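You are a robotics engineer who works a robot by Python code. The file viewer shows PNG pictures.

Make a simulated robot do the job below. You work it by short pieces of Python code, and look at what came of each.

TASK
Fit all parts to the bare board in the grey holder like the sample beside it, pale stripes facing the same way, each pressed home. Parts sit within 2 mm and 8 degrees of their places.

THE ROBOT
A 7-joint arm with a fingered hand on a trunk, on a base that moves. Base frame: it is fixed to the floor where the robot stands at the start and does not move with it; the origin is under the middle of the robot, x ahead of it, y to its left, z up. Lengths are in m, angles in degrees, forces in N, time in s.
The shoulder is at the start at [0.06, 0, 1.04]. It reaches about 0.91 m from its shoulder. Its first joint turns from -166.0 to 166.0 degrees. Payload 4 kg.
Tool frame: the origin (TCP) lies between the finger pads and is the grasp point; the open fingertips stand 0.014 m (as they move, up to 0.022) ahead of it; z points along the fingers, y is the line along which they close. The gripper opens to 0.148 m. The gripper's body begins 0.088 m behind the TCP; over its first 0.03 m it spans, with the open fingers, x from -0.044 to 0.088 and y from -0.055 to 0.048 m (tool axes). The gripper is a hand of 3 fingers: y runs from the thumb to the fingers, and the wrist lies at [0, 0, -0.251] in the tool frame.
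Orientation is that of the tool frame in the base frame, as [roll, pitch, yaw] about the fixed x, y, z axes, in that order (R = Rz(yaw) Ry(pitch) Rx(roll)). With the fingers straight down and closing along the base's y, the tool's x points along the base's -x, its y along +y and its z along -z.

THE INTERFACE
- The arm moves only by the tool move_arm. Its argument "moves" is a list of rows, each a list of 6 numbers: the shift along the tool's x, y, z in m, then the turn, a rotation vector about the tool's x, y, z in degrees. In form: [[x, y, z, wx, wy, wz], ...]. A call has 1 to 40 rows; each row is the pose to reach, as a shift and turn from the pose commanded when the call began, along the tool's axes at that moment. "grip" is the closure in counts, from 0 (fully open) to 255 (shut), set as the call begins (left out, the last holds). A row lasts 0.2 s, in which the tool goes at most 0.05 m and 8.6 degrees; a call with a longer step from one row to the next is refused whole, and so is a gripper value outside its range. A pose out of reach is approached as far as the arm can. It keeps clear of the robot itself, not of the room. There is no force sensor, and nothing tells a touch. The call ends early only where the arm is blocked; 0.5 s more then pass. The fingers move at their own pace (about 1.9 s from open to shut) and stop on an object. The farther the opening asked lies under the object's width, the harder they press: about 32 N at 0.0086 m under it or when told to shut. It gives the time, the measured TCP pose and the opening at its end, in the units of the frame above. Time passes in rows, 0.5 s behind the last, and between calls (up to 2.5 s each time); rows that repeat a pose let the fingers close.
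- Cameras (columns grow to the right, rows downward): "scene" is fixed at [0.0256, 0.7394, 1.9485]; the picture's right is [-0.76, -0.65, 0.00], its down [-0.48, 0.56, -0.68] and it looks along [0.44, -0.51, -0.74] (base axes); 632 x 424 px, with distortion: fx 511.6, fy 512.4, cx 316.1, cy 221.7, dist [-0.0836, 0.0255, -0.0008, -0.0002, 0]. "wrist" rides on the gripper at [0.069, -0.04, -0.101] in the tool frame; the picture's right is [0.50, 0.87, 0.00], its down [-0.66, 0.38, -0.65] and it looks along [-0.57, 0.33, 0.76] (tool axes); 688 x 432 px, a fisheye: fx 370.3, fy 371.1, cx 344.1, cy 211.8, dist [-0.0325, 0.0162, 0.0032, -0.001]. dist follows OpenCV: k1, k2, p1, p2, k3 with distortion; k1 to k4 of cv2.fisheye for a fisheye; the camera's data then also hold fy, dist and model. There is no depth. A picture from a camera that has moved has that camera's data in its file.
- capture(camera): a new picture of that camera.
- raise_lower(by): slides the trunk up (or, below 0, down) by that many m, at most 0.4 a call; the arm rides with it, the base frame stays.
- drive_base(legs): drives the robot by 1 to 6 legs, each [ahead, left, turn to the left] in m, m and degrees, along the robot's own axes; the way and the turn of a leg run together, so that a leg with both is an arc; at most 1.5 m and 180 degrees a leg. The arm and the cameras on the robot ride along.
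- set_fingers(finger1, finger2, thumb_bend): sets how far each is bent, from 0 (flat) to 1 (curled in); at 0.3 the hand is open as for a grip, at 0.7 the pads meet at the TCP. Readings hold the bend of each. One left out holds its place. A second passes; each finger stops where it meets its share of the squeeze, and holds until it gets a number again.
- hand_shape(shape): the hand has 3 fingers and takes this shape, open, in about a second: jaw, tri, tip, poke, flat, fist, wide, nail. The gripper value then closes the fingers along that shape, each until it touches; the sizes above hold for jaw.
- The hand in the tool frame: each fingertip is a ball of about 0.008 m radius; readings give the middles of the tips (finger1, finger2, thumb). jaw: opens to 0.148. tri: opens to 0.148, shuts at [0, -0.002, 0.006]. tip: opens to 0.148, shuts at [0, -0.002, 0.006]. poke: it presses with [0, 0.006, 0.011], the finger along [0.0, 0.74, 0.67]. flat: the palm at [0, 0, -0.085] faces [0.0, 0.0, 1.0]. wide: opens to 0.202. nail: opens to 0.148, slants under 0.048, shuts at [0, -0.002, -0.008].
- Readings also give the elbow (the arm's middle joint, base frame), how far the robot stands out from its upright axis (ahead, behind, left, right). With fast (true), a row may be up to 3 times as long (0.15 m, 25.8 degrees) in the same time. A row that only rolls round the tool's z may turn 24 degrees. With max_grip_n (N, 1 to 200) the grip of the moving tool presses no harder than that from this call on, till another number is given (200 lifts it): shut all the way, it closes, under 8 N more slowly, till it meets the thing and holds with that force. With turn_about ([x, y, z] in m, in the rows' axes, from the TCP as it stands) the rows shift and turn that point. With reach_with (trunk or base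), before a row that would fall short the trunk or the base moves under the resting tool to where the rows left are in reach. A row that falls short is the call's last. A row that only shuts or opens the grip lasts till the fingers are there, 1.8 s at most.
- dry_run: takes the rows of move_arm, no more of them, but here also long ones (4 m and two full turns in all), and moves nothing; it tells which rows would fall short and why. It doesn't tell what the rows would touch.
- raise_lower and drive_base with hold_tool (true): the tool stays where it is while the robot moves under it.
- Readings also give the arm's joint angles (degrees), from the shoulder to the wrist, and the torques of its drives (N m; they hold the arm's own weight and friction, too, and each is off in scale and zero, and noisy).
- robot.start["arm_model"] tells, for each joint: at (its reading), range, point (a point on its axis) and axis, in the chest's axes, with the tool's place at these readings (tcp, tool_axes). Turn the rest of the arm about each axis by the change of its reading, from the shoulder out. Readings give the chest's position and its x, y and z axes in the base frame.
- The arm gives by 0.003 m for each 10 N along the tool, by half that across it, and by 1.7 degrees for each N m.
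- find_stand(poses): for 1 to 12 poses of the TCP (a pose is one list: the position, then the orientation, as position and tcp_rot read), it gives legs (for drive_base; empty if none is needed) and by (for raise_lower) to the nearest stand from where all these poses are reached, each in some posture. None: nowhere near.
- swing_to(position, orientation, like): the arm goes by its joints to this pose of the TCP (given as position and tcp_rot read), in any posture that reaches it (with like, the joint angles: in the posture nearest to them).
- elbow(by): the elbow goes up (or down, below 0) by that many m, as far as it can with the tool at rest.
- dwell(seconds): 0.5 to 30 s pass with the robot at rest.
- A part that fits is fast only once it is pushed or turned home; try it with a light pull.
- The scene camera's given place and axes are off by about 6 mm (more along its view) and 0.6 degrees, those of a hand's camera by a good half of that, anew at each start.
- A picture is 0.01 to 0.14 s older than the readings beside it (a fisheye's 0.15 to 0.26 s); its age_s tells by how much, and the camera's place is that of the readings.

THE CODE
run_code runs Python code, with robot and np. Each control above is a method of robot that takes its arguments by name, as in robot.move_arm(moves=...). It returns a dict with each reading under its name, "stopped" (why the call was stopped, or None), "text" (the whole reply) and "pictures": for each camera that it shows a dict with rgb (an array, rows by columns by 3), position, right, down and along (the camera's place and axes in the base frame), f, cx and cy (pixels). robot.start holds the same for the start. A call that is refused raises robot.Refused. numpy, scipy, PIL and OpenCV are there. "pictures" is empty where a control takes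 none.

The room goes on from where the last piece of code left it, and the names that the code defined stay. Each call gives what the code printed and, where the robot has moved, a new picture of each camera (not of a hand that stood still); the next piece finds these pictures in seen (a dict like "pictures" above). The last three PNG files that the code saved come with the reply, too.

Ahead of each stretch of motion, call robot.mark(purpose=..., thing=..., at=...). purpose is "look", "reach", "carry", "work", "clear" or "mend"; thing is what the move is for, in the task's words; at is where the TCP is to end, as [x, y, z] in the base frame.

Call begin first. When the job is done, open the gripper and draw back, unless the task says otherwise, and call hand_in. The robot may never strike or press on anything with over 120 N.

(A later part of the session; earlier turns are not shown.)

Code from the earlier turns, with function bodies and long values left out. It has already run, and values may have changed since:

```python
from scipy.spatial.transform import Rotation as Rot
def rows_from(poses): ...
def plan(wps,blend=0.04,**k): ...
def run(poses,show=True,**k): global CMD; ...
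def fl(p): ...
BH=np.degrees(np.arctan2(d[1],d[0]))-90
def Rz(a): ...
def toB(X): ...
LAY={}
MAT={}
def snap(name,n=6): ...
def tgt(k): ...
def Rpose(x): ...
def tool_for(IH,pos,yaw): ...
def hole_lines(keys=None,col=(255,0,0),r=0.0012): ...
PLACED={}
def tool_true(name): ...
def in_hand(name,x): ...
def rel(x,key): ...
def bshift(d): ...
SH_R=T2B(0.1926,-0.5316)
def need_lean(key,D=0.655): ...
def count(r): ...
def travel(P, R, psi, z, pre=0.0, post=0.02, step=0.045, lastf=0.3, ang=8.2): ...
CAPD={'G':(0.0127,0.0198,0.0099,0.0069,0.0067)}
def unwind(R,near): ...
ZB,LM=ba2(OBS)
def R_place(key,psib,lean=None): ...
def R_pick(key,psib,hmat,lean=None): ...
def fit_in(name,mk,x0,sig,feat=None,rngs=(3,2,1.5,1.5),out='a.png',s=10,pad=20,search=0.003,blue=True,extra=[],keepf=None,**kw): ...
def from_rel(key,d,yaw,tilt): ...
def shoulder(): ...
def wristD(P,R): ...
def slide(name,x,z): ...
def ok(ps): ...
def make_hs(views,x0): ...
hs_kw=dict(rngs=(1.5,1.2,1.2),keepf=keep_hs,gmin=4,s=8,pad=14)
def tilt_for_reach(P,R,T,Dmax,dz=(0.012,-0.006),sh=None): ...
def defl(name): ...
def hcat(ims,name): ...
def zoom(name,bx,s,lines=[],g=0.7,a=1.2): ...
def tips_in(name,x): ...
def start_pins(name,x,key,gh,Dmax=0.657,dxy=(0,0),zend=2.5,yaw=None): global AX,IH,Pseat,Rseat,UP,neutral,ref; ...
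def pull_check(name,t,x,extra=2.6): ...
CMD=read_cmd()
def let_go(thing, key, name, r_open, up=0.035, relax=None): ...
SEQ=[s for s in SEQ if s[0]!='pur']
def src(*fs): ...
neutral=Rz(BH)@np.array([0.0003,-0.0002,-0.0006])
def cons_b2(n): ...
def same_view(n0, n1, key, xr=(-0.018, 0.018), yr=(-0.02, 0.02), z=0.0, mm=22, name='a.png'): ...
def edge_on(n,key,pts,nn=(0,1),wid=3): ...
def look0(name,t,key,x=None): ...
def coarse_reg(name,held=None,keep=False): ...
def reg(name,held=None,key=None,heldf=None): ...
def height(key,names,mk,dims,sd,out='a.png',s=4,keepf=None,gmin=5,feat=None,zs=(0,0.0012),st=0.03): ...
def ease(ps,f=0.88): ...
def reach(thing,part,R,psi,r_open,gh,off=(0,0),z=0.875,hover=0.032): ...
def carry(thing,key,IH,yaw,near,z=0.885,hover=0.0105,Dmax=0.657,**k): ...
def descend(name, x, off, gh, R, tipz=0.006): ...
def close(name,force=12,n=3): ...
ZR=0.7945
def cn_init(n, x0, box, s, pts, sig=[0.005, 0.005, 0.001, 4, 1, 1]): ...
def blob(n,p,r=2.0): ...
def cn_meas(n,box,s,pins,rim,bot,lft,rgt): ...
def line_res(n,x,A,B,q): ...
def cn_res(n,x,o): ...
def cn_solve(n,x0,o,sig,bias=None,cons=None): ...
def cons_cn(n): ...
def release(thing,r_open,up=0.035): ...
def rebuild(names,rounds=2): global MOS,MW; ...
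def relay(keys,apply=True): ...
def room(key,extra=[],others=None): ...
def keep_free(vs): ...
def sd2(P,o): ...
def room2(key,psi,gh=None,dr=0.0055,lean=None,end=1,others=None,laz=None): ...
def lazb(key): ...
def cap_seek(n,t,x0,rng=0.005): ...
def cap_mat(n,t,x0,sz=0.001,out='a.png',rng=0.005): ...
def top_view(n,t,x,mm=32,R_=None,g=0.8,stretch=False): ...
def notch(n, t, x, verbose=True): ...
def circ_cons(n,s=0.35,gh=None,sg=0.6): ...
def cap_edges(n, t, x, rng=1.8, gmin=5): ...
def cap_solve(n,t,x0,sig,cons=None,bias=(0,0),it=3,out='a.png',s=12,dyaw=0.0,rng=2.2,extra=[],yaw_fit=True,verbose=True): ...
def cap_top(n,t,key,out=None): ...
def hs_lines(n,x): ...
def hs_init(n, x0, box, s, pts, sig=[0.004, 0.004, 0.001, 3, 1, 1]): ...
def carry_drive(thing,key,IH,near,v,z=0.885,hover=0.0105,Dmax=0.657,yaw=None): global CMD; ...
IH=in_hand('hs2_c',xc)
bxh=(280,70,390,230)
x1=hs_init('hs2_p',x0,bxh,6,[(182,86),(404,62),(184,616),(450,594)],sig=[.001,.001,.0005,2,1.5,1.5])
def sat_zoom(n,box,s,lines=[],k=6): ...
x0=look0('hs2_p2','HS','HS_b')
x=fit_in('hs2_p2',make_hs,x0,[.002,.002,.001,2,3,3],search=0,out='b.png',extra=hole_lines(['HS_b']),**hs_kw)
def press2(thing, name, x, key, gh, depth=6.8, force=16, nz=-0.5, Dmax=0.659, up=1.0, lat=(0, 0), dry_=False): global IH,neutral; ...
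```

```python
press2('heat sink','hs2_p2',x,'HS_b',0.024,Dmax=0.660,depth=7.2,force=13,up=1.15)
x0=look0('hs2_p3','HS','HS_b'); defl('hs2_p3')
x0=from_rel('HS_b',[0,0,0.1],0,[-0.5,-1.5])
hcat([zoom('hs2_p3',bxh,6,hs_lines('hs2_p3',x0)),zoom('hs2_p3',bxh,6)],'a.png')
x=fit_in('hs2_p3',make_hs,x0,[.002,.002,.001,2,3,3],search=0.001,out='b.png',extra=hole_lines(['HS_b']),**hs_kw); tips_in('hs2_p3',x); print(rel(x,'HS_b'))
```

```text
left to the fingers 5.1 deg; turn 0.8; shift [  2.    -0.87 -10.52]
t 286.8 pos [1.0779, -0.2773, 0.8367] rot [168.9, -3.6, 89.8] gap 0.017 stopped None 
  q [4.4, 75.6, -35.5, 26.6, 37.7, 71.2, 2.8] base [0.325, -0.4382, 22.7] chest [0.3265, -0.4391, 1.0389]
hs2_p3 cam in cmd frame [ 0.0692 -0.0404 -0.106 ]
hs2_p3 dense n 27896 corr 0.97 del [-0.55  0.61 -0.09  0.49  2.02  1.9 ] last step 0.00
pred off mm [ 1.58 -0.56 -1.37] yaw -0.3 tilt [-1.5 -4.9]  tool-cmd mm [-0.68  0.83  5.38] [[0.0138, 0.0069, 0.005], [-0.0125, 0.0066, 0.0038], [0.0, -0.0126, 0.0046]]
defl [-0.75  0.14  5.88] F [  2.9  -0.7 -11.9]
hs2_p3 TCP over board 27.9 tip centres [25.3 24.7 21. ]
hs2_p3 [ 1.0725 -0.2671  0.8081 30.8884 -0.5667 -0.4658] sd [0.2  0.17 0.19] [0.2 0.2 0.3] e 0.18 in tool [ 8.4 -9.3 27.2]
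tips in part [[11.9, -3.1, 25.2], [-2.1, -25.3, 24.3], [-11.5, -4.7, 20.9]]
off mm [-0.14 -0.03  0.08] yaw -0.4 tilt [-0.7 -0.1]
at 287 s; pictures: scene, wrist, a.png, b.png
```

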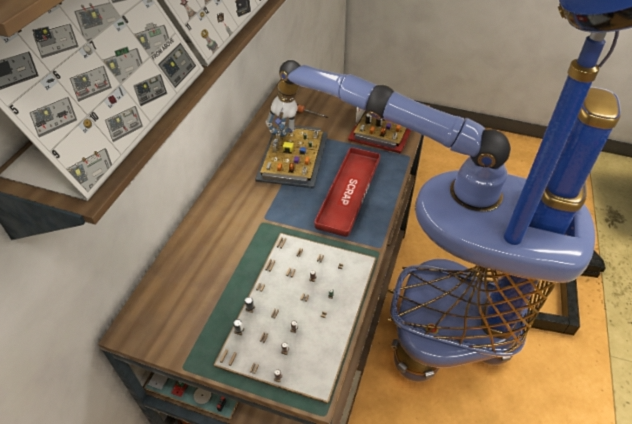

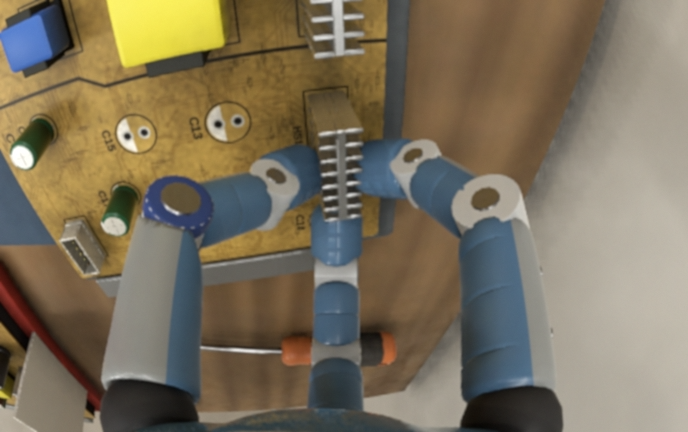

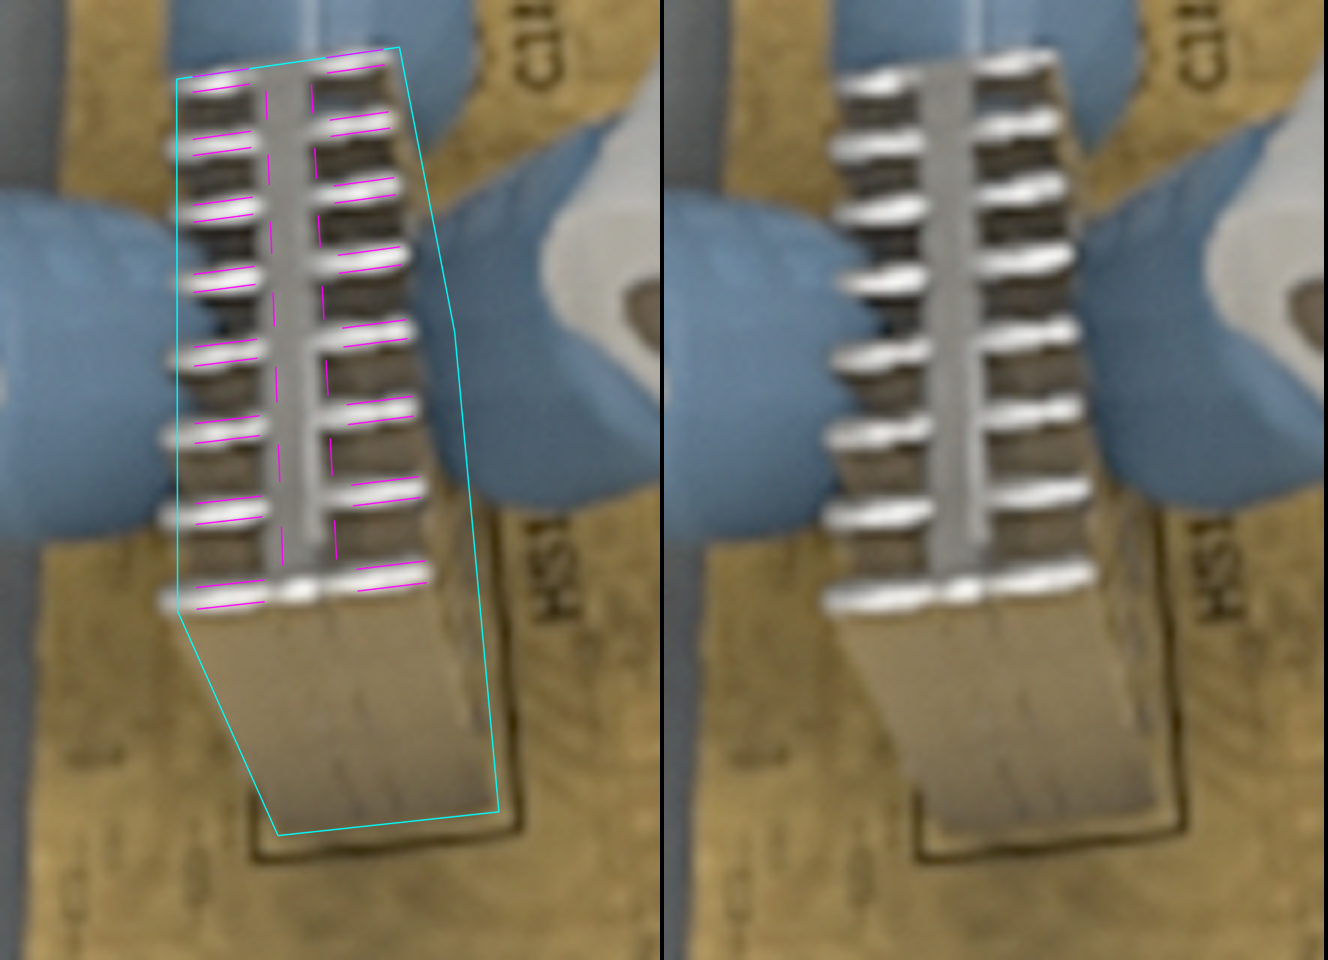

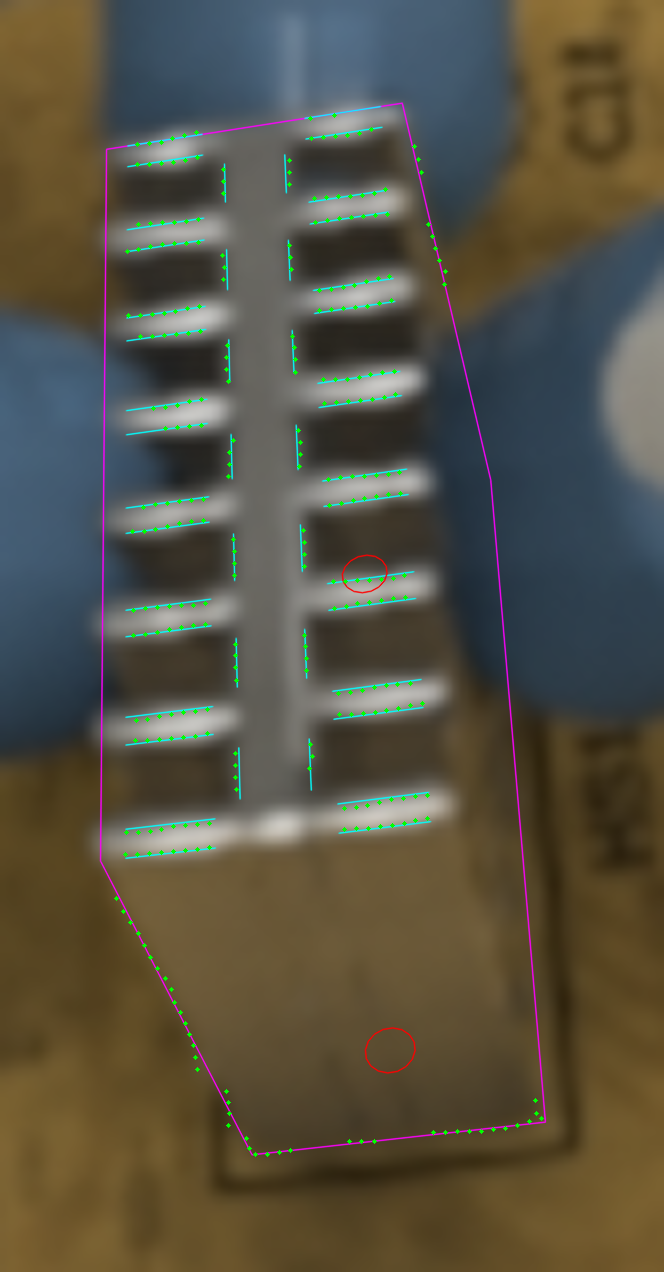

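```python
xp=x.copy()
rose,n=pull_check('hs2_p3','HS',xp,extra=2.2)
x=fit_in(n,make_hs,xp,[.002,.002,.001,2,3,3],search=0,out=None,**hs_kw); print(rel(x,'HS_b'))
top=lambda x:(toB(x[:3]+Rpose(x)[:,2]*0.0297)[0]-np.r_[LAY['HS_b'],0])*1e3
print(top(xp).round(2),top(x).round(2))
```

```text
hs2_p3u cam in cmd frame [ 0.0685 -0.0403 -0.0995]
hs2_p3u dense n 28039 corr 0.97 del [-0.66 -0.32 -0.01  0.65 -0.49  1.7 ] last step 0.00
rose 0.84
defl [-0.14  0.   -1.36] F [ 4.3 -1.1 -0.9]
hs2_p3u TCP over board 28.8 tip centres [25.9 25.6 21.9]
hs2_p3u [ 1.0725 -0.2672  0.8079 30.8494 -0.7494 -0.2943] sd [0.18 0.16 0.19] [0.1 0.2 0.2] e 0.16 in tool [ 8.1 -9.7 28.1]
off mm [-0.25 -0.14 -0.07] yaw -0.4 tilt [-0.8  0.1]
[-0.2   0.34 29.77] [-0.18  0.27 29.63]
at 288 s; pictures: scene, wrist
```

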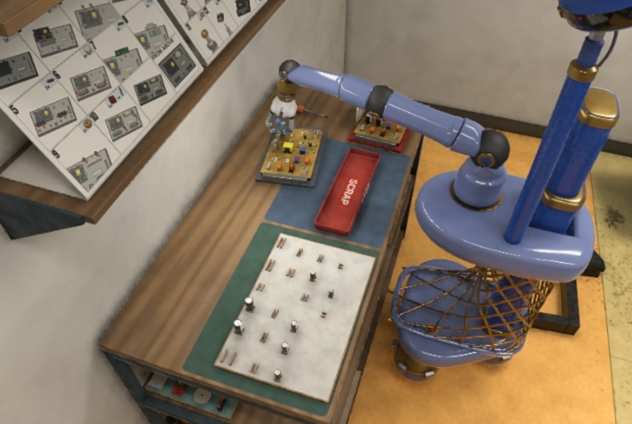

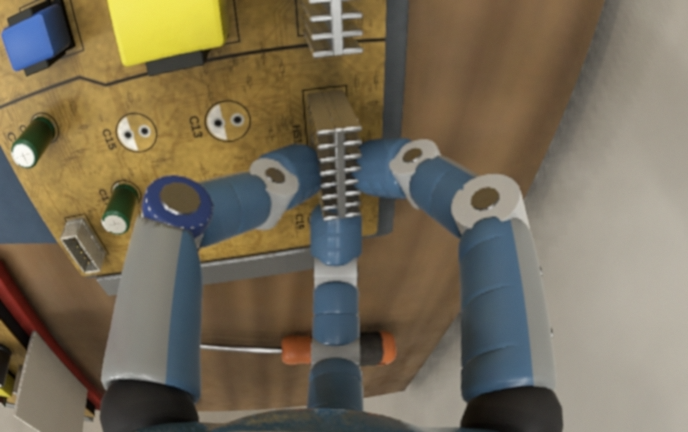

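```python
def release(thing,r_open,up=0.035):
    P=CMD[0]+[0,0,up]; _,R,ax,a_=tilt_for_reach(P,CMD[1],P,0.657,dz=(0,)); robot.mark(purpose='clear',thing=thing,at=fl(P))
    ps=[(CMD[0].copy(),CMD[1].copy())]+ease(plan([(P,R)],step=0.025,first=0.3,lastf=0.5)); ok(ps)
    return run(ps,grip=count(r_open))
m_=let_go('heat sink','HS_b','hs2_p3',0.0215,up=0.03,relax=n)
x=fit_in(m_,make_hs,np.r_[tgt('HS_b'),BH,0,0],[.002,.002,.001,2,1,1],search=0,out='b.png',**hs_kw); print(rel(x,'HS_b'))
PL=list(PLACED)
def room3(key,lean=None,dr=0.0055,gh=None,others=None,thr=3):
    o=[]
    for p in range(-255,65,5):
        c=room2(key,p,gh=gh,dr=dr,lean=lean,laz=lazb(key),others=others or list(PLACED)); k=min(c,key=c.get)
        if c[k]>thr: o.append('%d:%.1f'%(p,c[k]))
    print(key,' '.join(o))
print(shoulder(),SH_R,need_lean('G_far'),need_lean('G_far',0.658))
room3('G_far',gh=0.016); room3('G_far',gh=0.0175,lean=17)
```

```text
t 290.2 pos [1.0791, -0.2774, 0.8655] rot [168.2, -3.7, 89.3] gap 0.0263 stopped None 
  q [4.2, 72.9, -35.6, 26.7, 36.9, 73.0, 3.7] base [0.325, -0.4382, 22.7] chest [0.3275, -0.4381, 1.0394]
hs2_r cam in cmd frame [ 0.0699 -0.0386 -0.1005]
hs2_r dense n 36296 corr 0.97 del [-0.29 -0.74  0.11  1.27  1.18  3.62] last step 0.00
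hs2_r [ 1.0726 -0.2672  0.808  30.762  -0.7564 -0.7087] sd [0.17 0.17 0.24] [0.2 0.2 0.3] e 0.16 in tool [  5.3 -16.8  56. ]
off mm [-0.15 -0.13  0.01] yaw -0.5 tilt [-1.  -0.2]
[ 0.3829 -0.415   1.0394] [ 0.3828 -0.4161  0.    ] (np.float64(14.572557877624995), np.float64(8.61647417577627)) (np.float64(13.86609933105298), np.float64(8.61647417577627))
G_far -255:8.8 -250:10.2 -245:8.3 -240:6.0 -235:3.7 -150:3.4 -145:5.3 -140:7.1 -135:8.9 -130:10.6 -125:8.9 -120:6.6 -115:4.2 -25:5.0 -20:6.9 -15:8.8 -10:10.5 -5:8.9 0:6.6 5:4.2
G_far -255:8.8 -250:10.3 -245:8.2 -240:6.0 -235:3.8 -150:3.4 -145:5.3 -140:7.1 -135:8.9 -130:10.6 -125:8.5 -120:6.1 -115:3.8 -25:4.9 -20:6.9 -15:8.8 -10:10.5 -5:8.5 0:6.1 5:3.8
at 290 s; pictures: scene, wrist, b.png
```

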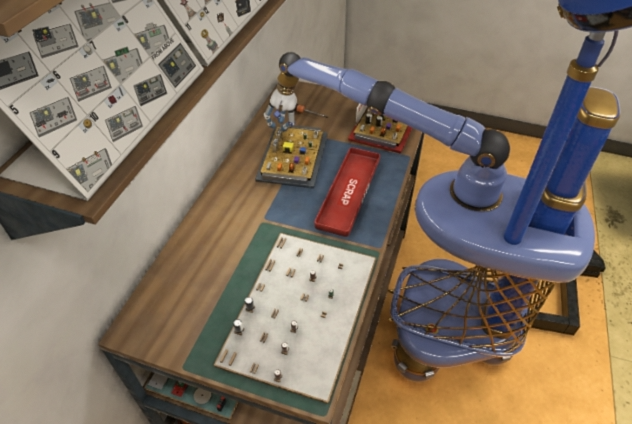

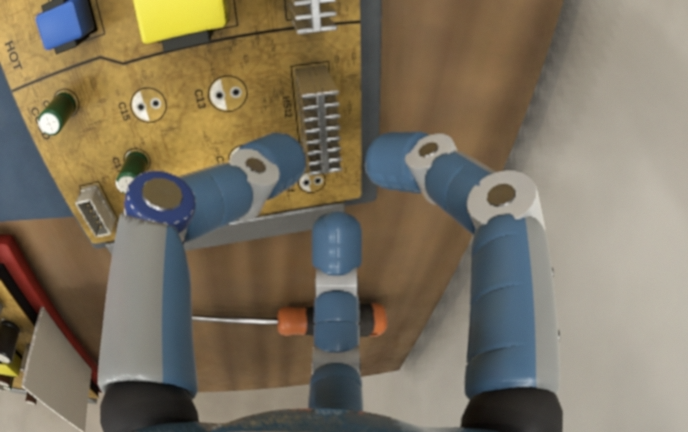

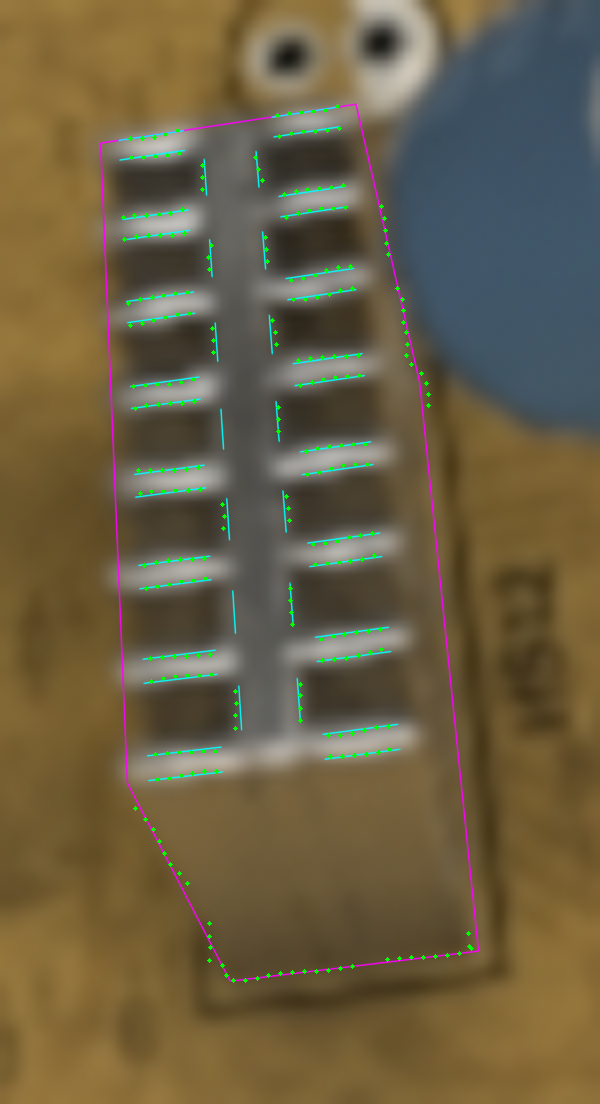

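```python
MAT['G2'][:2]+=[0.002,0.0015]
Rg=R_pick('G_far',-10,202.2,lean=17); psi=unwind(Rg,-168); print(psi)
# check the place pose first (nothing moves)
Rp=R_place('G_far',-10,17); Pp=tgt('G_far')+[0,0,0.0155]-Rp[:,2]*0.0055; print(wristD(Pp,Rp))
w=reach('green capacitor','G2',Rg,psi,0.020,0.0155,z=0.885,hover=0.03)
x0=np.r_[MAT['G2'][:2],ZR,202.2,0,0]; x0=cap_seek('G2_h','G',x0,0.006)
x=cap_solve('G2_h','G',x0,[.001,.001,.001,0,.02,.02],out='a.png')
```

```text
-167.2410792116744
0.6436204853313763
t 294.1 pos [0.5142, 0.1194, 0.8462] rot [-176.2, 16.7, 12.9] gap 0.0224 stopped None 
  q [-69.8, 57.4, -42.9, 72.6, 52.0, 76.9, 119.9] base [0.325, -0.4382, 22.7] chest [0.3272, -0.4378, 1.0395]
G2_h cam in cmd frame [ 0.0692 -0.039  -0.1005]
G2_h notch centre, width [[-0.25, 5.99, 0.81, -0.88], [0.25, 6.17, 0.84, -0.94]]
G2_h [  0.5121   0.1177   0.7905 202.2     -0.0005  -0.0005] sd [0.34 0.2  0.44] [0. 0.] edges (n, bias, sd) [(30, -0.11, 0.18), (19, -0.01, 0.38)] in tool [11.6  4.3 53.5]
tips in part [[-17.7, 11.6, 43.5], [15.4, 6.7, 52.8], [-6.5, -20.9, 50.3]]
at 294 s; pictures: scene, wrist, a.png
```

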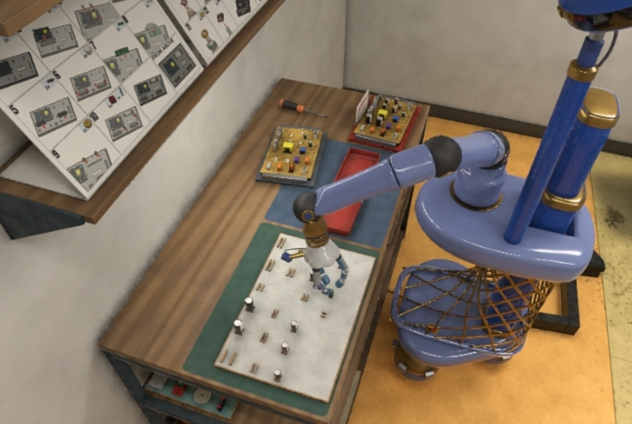

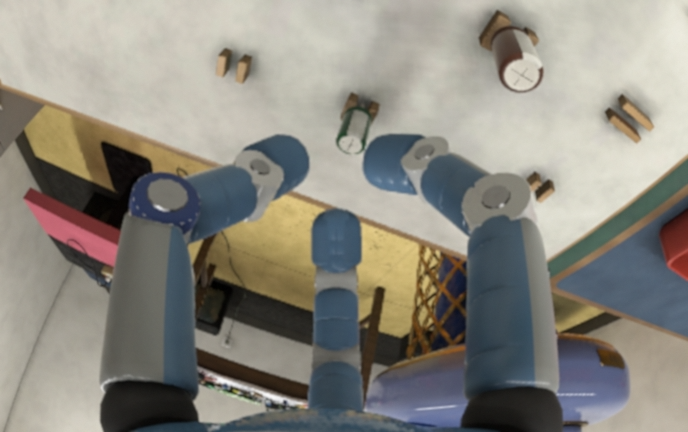

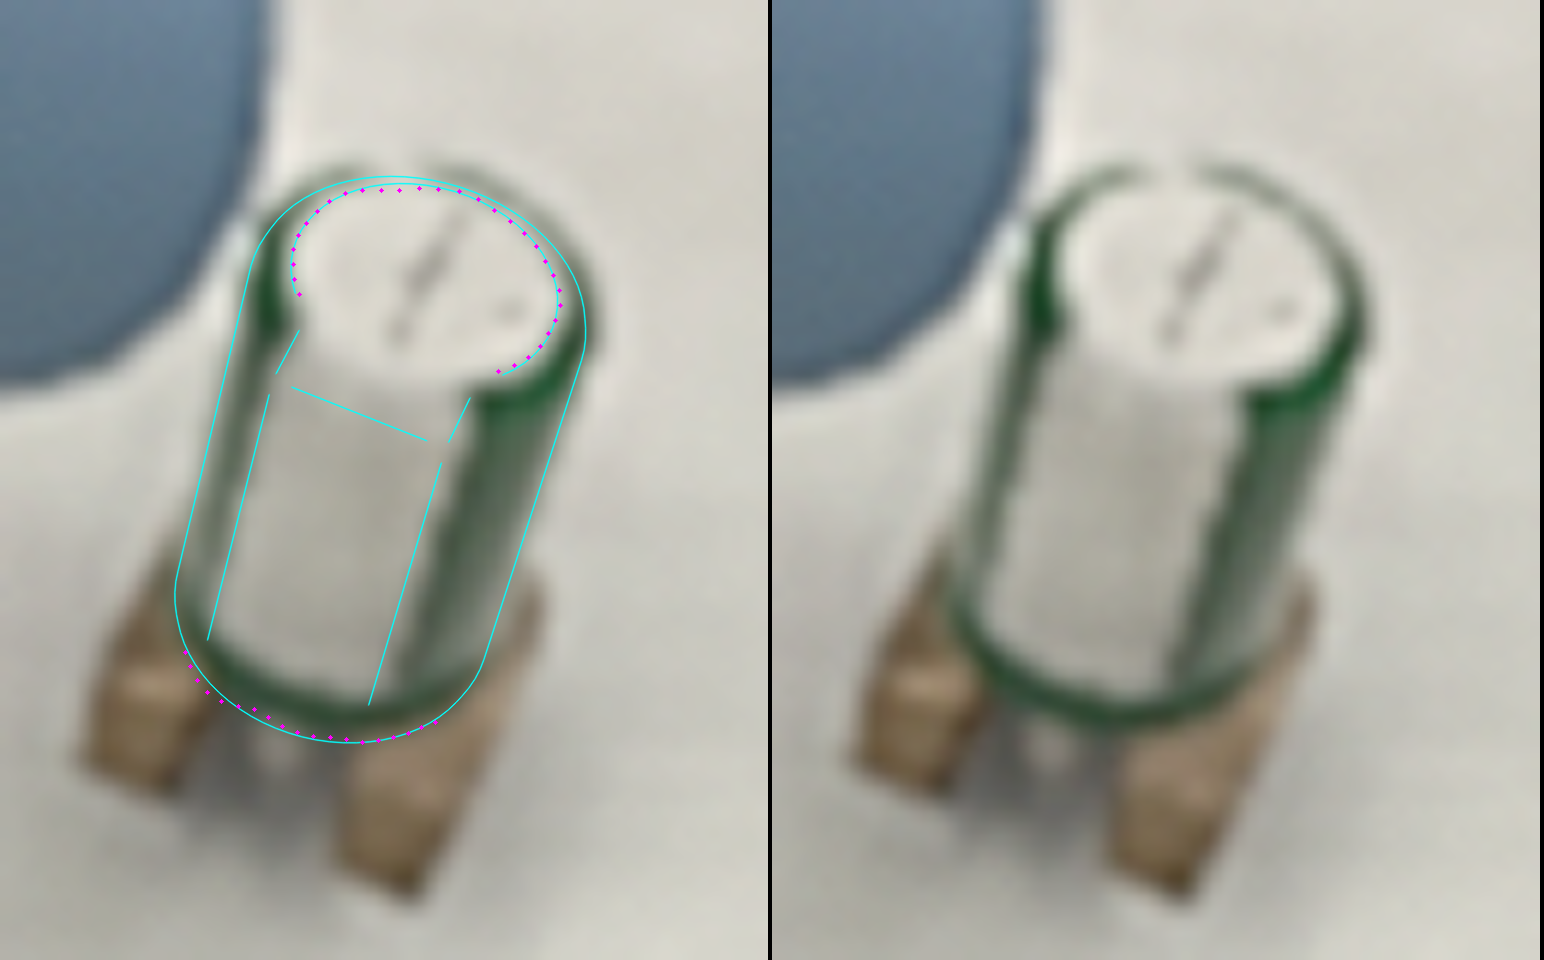

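```python
CAPD['G']=(0.0123,0.0197,0.0096,0.0062,0.0068)
x0=slide('G2_h',x,0.7937); x0=cap_seek('G2_h','G',x0,0.001)
x=cap_solve('G2_h','G',x0,[.001,.001,.0007,0,.02,.02],out=None)
descend('G2_h',x,(0,0),0.0152,Rg,tipz=0.0055)
x0=cap_seek('G2_g','G',x,0.003); xg=cap_solve('G2_g','G',x0,[.001,.001,.002,0,.02,.02],out='a.png')
```

```text
G2_h notch centre, width [[-0.25, 5.97, 0.81, -0.9], [0.25, 6.14, 0.83, -0.95]]
G2_h [  0.5136   0.1186   0.7929 202.325   -0.0004  -0.0015] sd [0.3  0.18 0.39] [0. 0.] edges (n, bias, sd) [(30, -0.13, 0.21), (19, 0.06, 0.34)] in tool [12.6  3.5 50.7]
tips in part [[-15.9, 11.9, 41.1], [17.2, 6.9, 50.3], [-4.8, -20.6, 47.9]]
correction mm [ -0.7  -0.7 -31.8]
G2_g cam in cmd frame [ 0.0685 -0.0402 -0.0995]
G2_g notch centre, width [[0.0, 5.7, 1.31, -1.38], [0.25, 5.89, 1.37, -1.41]]
G2_g [  0.5125   0.1188   0.794  201.7      0.0011  -0.001 ] sd [0.28 0.17 0.27] [0. 0.] edges (n, bias, sd) [(30, -0.04, 0.23), (17, 0.16, 0.37)] in tool [ 3.9  1.8 18.5]
tips in part [[-15.2, 11.2, 7.7], [17.9, 6.6, 17.0], [-3.8, -21.2, 14.6]]
at 295 s; pictures: scene, wrist, a.png
```

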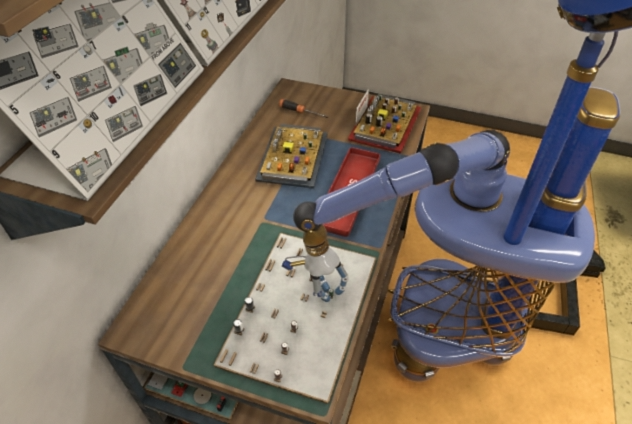

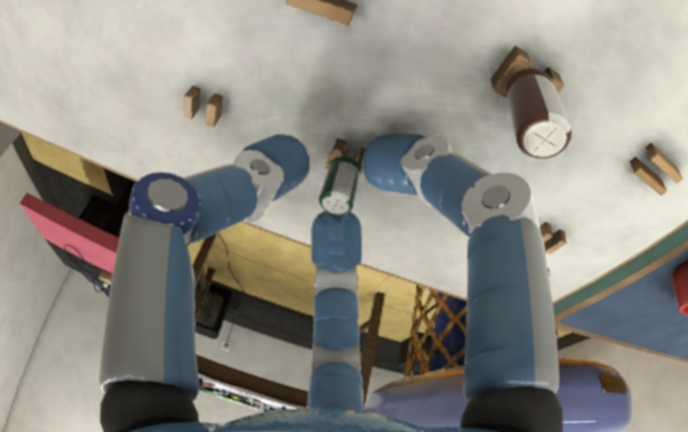

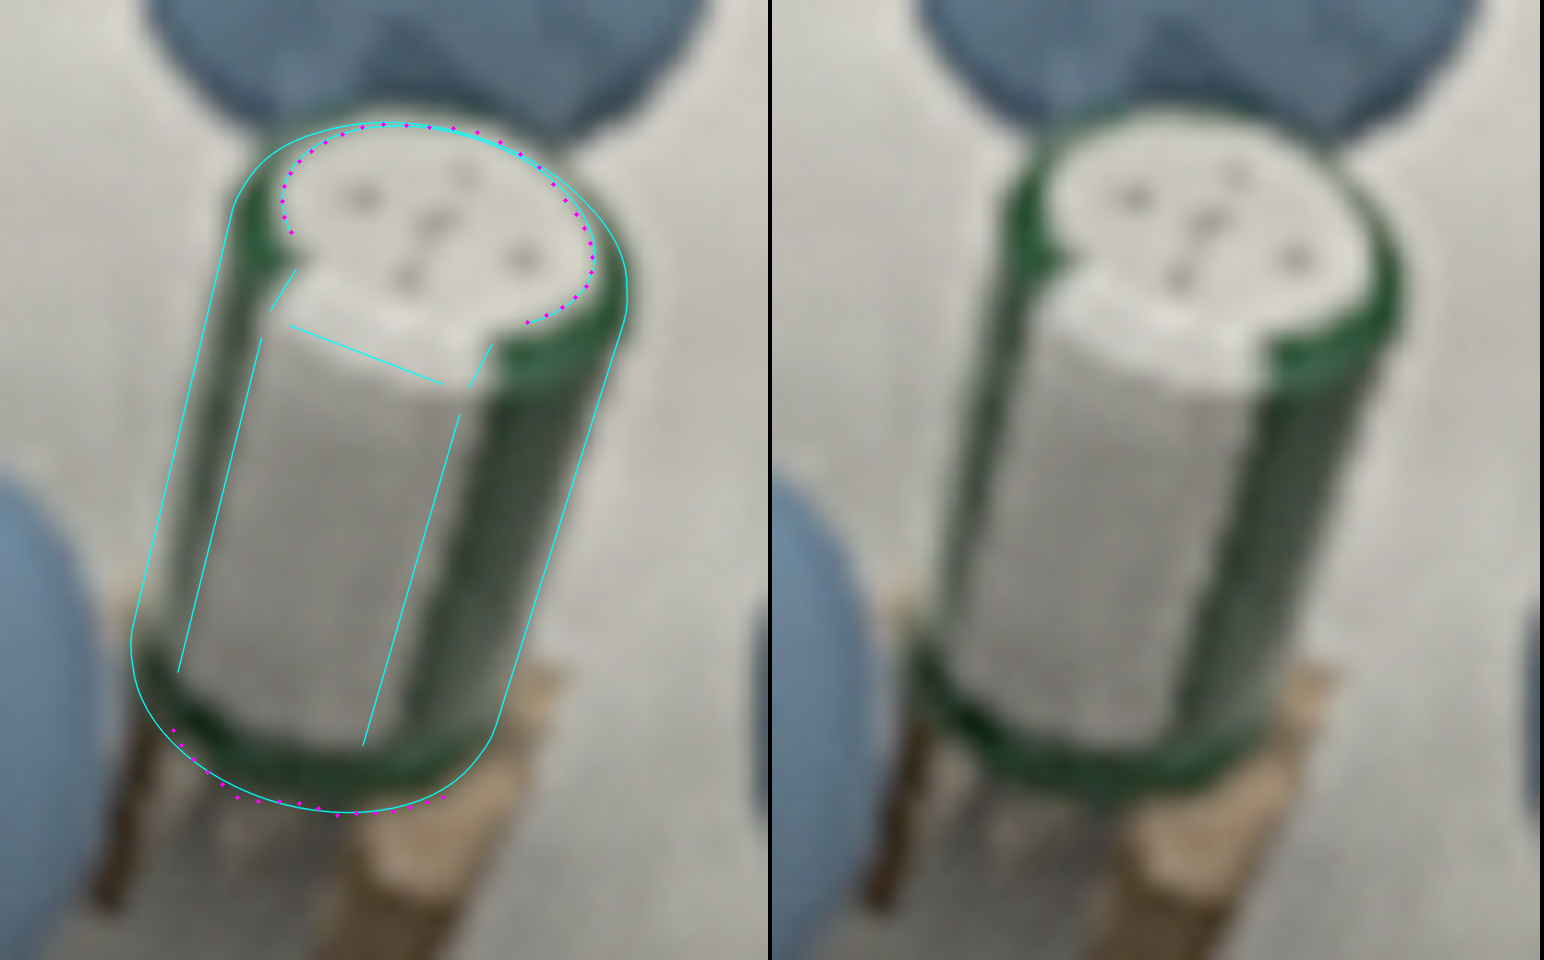

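```python
def close(name,force=12,n=3,d=None):
    p=bshift(d) if d is not None else tuple(CMD)
    r=run([p]*(n+(d is not None)),grip=255,max_grip_n=force); w=snap(name); print(r['fingertips']); return w
close('G2_c',force=8,n=3,d=Rz(202)@np.array([0.0003,0.0008,0.0024]))
x0=cap_seek('G2_c','G',xg,0.003)
xc=cap_solve('G2_c','G',x0,[.0015,.0015,.001,0,4,4],cons=circ_cons('G2_c',0.5),out='a.png',rng=3)
```

```text
t 296.6 pos [0.5144, 0.1193, 0.8141] rot [-176.0, 16.6, 12.8] gap 0.0089 stopped None 
  q [-69.9, 60.0, -42.8, 73.6, 54.4, 74.5, 117.9] base [0.325, -0.4382, 22.7] chest [0.3268, -0.439, 1.0384]
G2_c cam in cmd frame [ 0.0681 -0.0406 -0.0992]
[[0.0112, 0.0058, 0.0062], [-0.0113, 0.0067, 0.0065], [0.0007, -0.0109, 0.0058]]
G2_c notch centre, width [[0.0, 5.7, 1.26, -1.0], [0.0, 5.94, 1.19, -0.93]]
G2_c [  0.5109   0.119    0.795  198.7     -0.1564   3.3815] sd [0.37 0.2  0.32] [0.5 0.9] edges (n, bias, sd) [(30, 0.06, 0.14), (11, 0.14, 0.31)] in tool [ 3.   0.9 19.7]
tips in part [[-10.4, 6.7, 11.0], [11.6, 5.3, 15.8], [-2.2, -10.8, 14.7]]
at 297 s; pictures: scene, wrist, a.png
```

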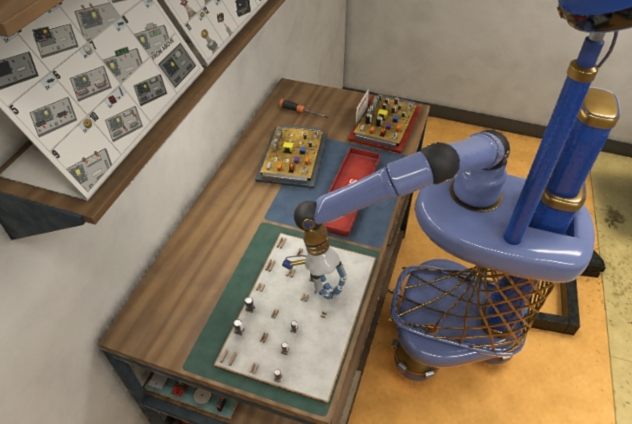

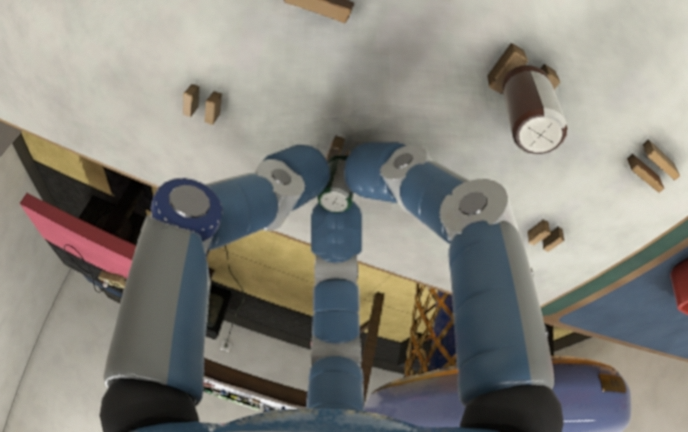

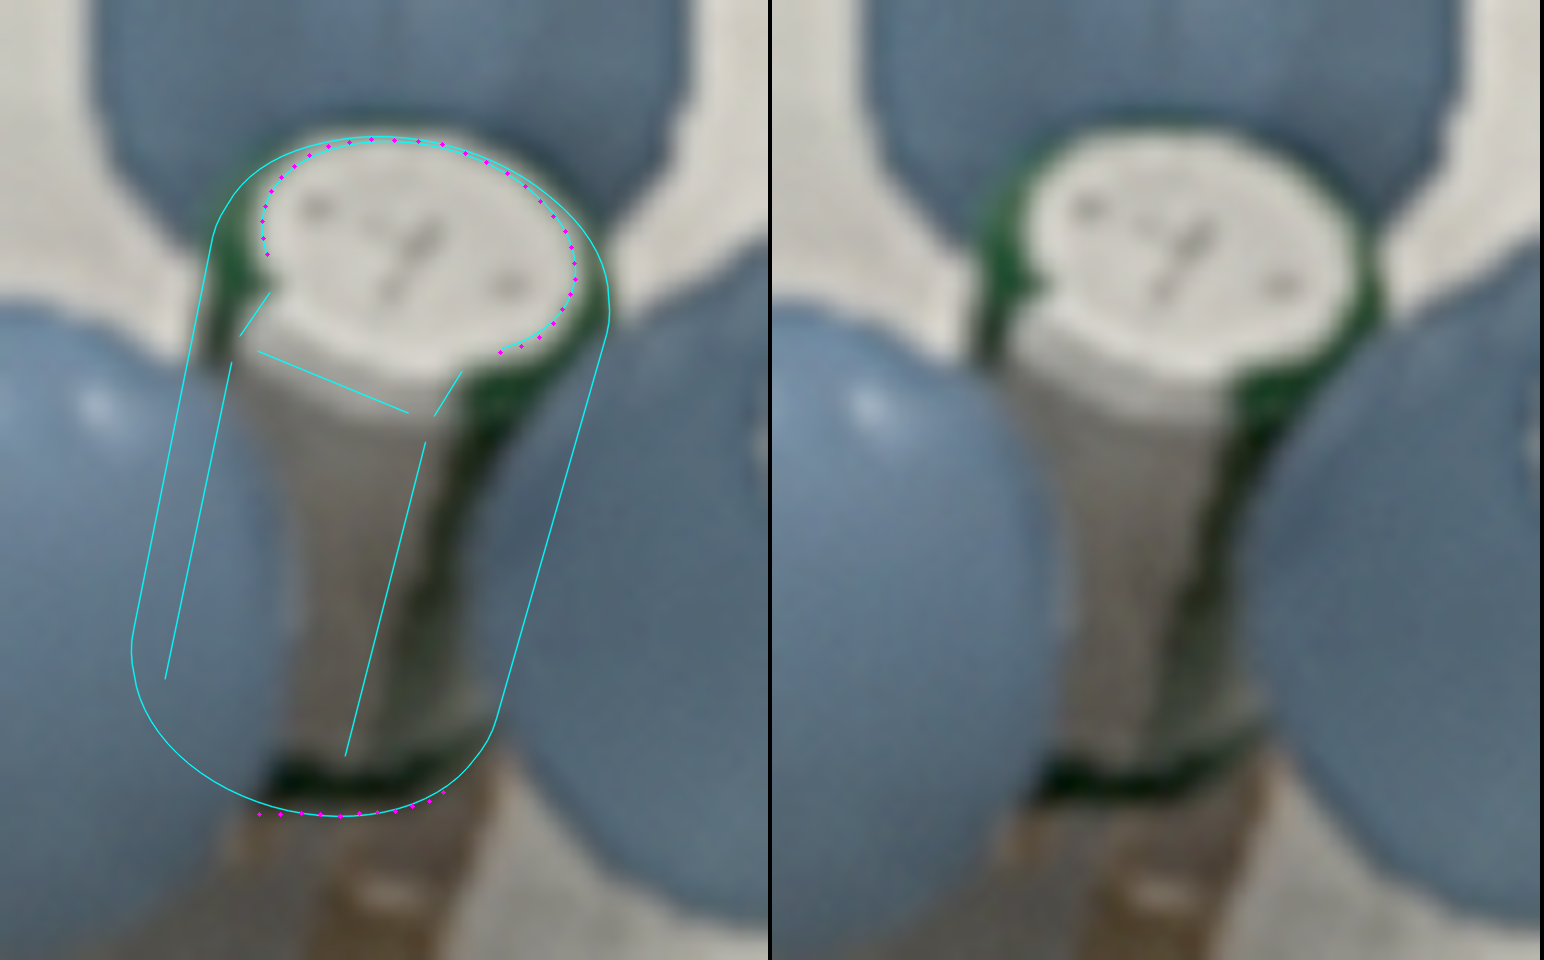

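```python
IH=in_hand('G2_c',xc); SEQ.append(('G2','G_far'))
carry('green capacitor','G_far',IH,BH,21,z=0.885,hover=0.0105,Dmax=0.658)
x0=look0('G2_p','G','G_far'); x1=cap_seek('G2_p','G',x0,0.002); print(rel(x1,'G_far'))
x=cap_solve('G2_p','G',x1,[.0015,.0015,.0007,0,3,3],cons=circ_cons('G2_p',0.5,gh=14.1),extra=hole_lines(['G_far']),rng=3); print(rel(x,'G_far'))
```

```text
tilt 1.4000000000000001 lean 15.0
would fall short: row 25 (row 25: the arm is stretched; short by 0.027 m and 301.0 degrees; another posture of the arm reaches the last pose; with reach_with the robot looks for a place from which the rows are in reach)
fingertips at the last pose, as now bent (base frame): [[1.08, -0.308, 0.829], [1.099, -0.298, 0.835], [1.097, -0.319, 0.833]]
Traceback (most recent call last):
  File "code268", line 2, in <module>
    carry('green capacitor','G_far',IH,BH,21,z=0.885,hover=0.0105,Dmax=0.658)
    ~~~~~^^^^^^^^^^^^^^^^^^^^^^^^^^^^^^^^^^^^^^^^^^^^^^^^^^^^^^^^^^^^^^^^^^^^
  File "code226", line 12, in carry
    ps=ease(travel(P+ax*hover,R,psi,z,pre=0.02,post=0.03,lastf=0.22)); ok(ps)
                                                                       ~~^^^^
  File "code67", line 16, in ok
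    if not good: print(t); raise RuntimeError('out of reach')
                           ^^^^^^^^^^^^^^^^^^^^^^^^^^^^^^^^^^
RuntimeError: out of reach
at 297 s; pictures: scene, wrist
```

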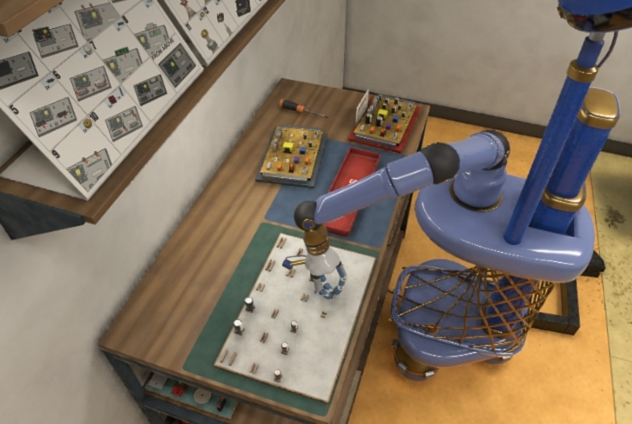

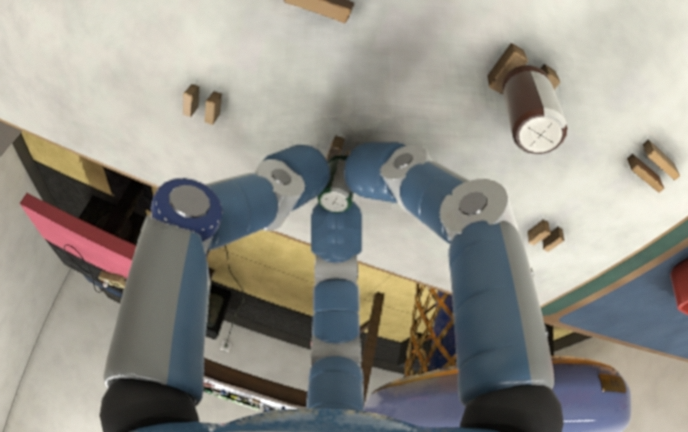

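```python
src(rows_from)
def rows_from(poses):
    P0,R0=CMD; out=[]; pv=np.zeros(3)
    for P,R in poses:
        rv=np.degrees(Rot.from_matrix(R0.T@R).as_rotvec()); a_=np.linalg.norm(rv)
        if a_>1:
            alt=rv*(a_-360)/a_
            if np.linalg.norm(alt-pv)<np.linalg.norm(rv-pv): rv=alt
        pv=rv; out.append([float(v) for v in np.r_[R0.T@(P-P0),rv]])
    return out
T=tgt('G_far'); P,R=tool_for(IH,T,BH); P,R,ax,a_=tilt_for_reach(P,R,T,0.658,dz=(0.885-P[2],0))
ps=ease(travel(P+ax*0.0105,R,unwind(R,21),0.885,pre=0.02,post=0.03,lastf=0.22)); print(len(ps)); print(np.round(rows_from(ps)[-10:],3)); print(robot.dry_run(moves=rows_from(ps))['text'])
```

```text
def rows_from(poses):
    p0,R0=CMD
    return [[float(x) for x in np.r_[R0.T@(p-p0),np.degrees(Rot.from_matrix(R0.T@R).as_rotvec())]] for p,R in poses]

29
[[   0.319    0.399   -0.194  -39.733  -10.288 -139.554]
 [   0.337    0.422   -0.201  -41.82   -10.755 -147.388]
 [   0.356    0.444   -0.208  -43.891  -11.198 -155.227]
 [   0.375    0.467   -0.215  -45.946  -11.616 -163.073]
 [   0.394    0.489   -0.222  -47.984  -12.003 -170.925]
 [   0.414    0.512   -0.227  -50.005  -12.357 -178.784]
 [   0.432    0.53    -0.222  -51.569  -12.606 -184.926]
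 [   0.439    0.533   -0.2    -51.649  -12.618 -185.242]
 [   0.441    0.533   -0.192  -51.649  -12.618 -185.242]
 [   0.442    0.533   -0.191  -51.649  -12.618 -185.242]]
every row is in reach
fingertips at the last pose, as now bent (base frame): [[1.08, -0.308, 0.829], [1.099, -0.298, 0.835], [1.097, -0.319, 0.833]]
at 297 s; pictures: scene, wrist
```

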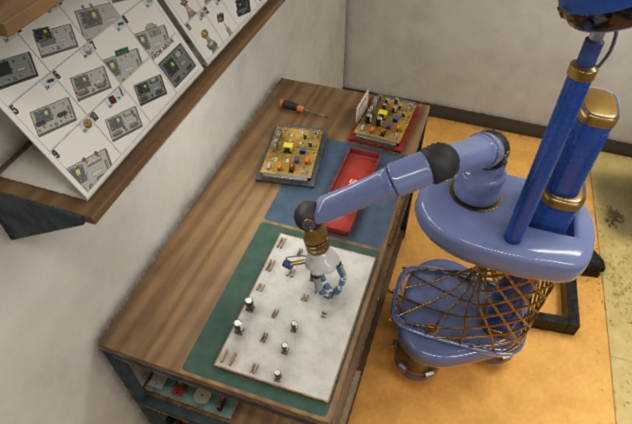

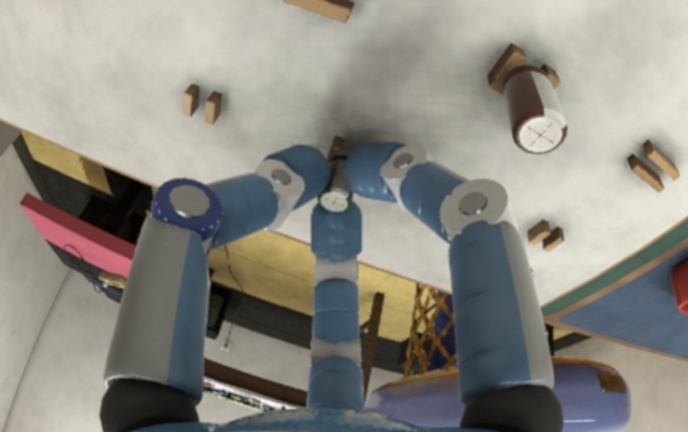

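```python
carry('green capacitor','G_far',IH,BH,21,z=0.885,hover=0.0105,Dmax=0.658)
x0=look0('G2_p','G','G_far'); x1=cap_seek('G2_p','G',x0,0.002); print(rel(x1,'G_far'))
x=cap_solve('G2_p','G',x1,[.0015,.0015,.0007,0,3,3],cons=circ_cons('G2_p',0.5,gh=14.1),extra=hole_lines(['G_far']),rng=3); print(rel(x,'G_far')); print(SEQ[-2:])
```

```text
tilt 1.4000000000000001 lean 15.0
t 302.7 pos [1.0907, -0.3105, 0.8378] rot [-176.4, 14.6, -154.6] gap 0.0097 stopped None 
  q [12.5, 70.0, -6.7, 33.5, 8.0, 61.9, -109.1] base [0.325, -0.4382, 22.7] chest [0.327, -0.4392, 1.0388]
G2_p cam in cmd frame [ 0.0688 -0.0405 -0.0992]
G2_p dense n 41247 corr 0.94 del [ 0.73  0.71 -0.08  2.18 -0.66 -0.62] last step 0.01
pred off mm [-0.1   0.74  9.53] yaw -0.1 tilt [-0.4 -1.3]  tool-cmd mm [ 0.14  0.59 -0.97] [[0.0112, 0.0058, 0.0062], [-0.0113, 0.0059, 0.0052], [0.0, -0.0107, 0.0053]]
off mm [0.19 1.03 9.53] yaw -0.1 tilt [-0.4 -1.3]
G2_p notch centre, width [[-0.25, 5.66, 1.09, -0.9], [0.25, 5.81, 1.06, -0.95]]
G2_p [ 1.0929 -0.308   0.8179 27.4303  0.1811 -4.7597] sd [0.29 0.19 0.27] [0.4 0.8] edges (n, bias, sd) [(30, 0.04, 0.14), (9, 0.03, 0.09)] in tool [ 2.5  0.7 19.6]
tips in part [[-10.7, 6.0, 11.5], [11.3, 5.2, 16.4], [-0.6, -10.9, 14.8]]
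off mm [0.33 0.41 9.84] yaw -3.9 tilt [-2.3 -4.2]
[('hs2', 'HS_b'), ('G2', 'G_far')]
at 303 s; pictures: scene, wrist, a.png
```

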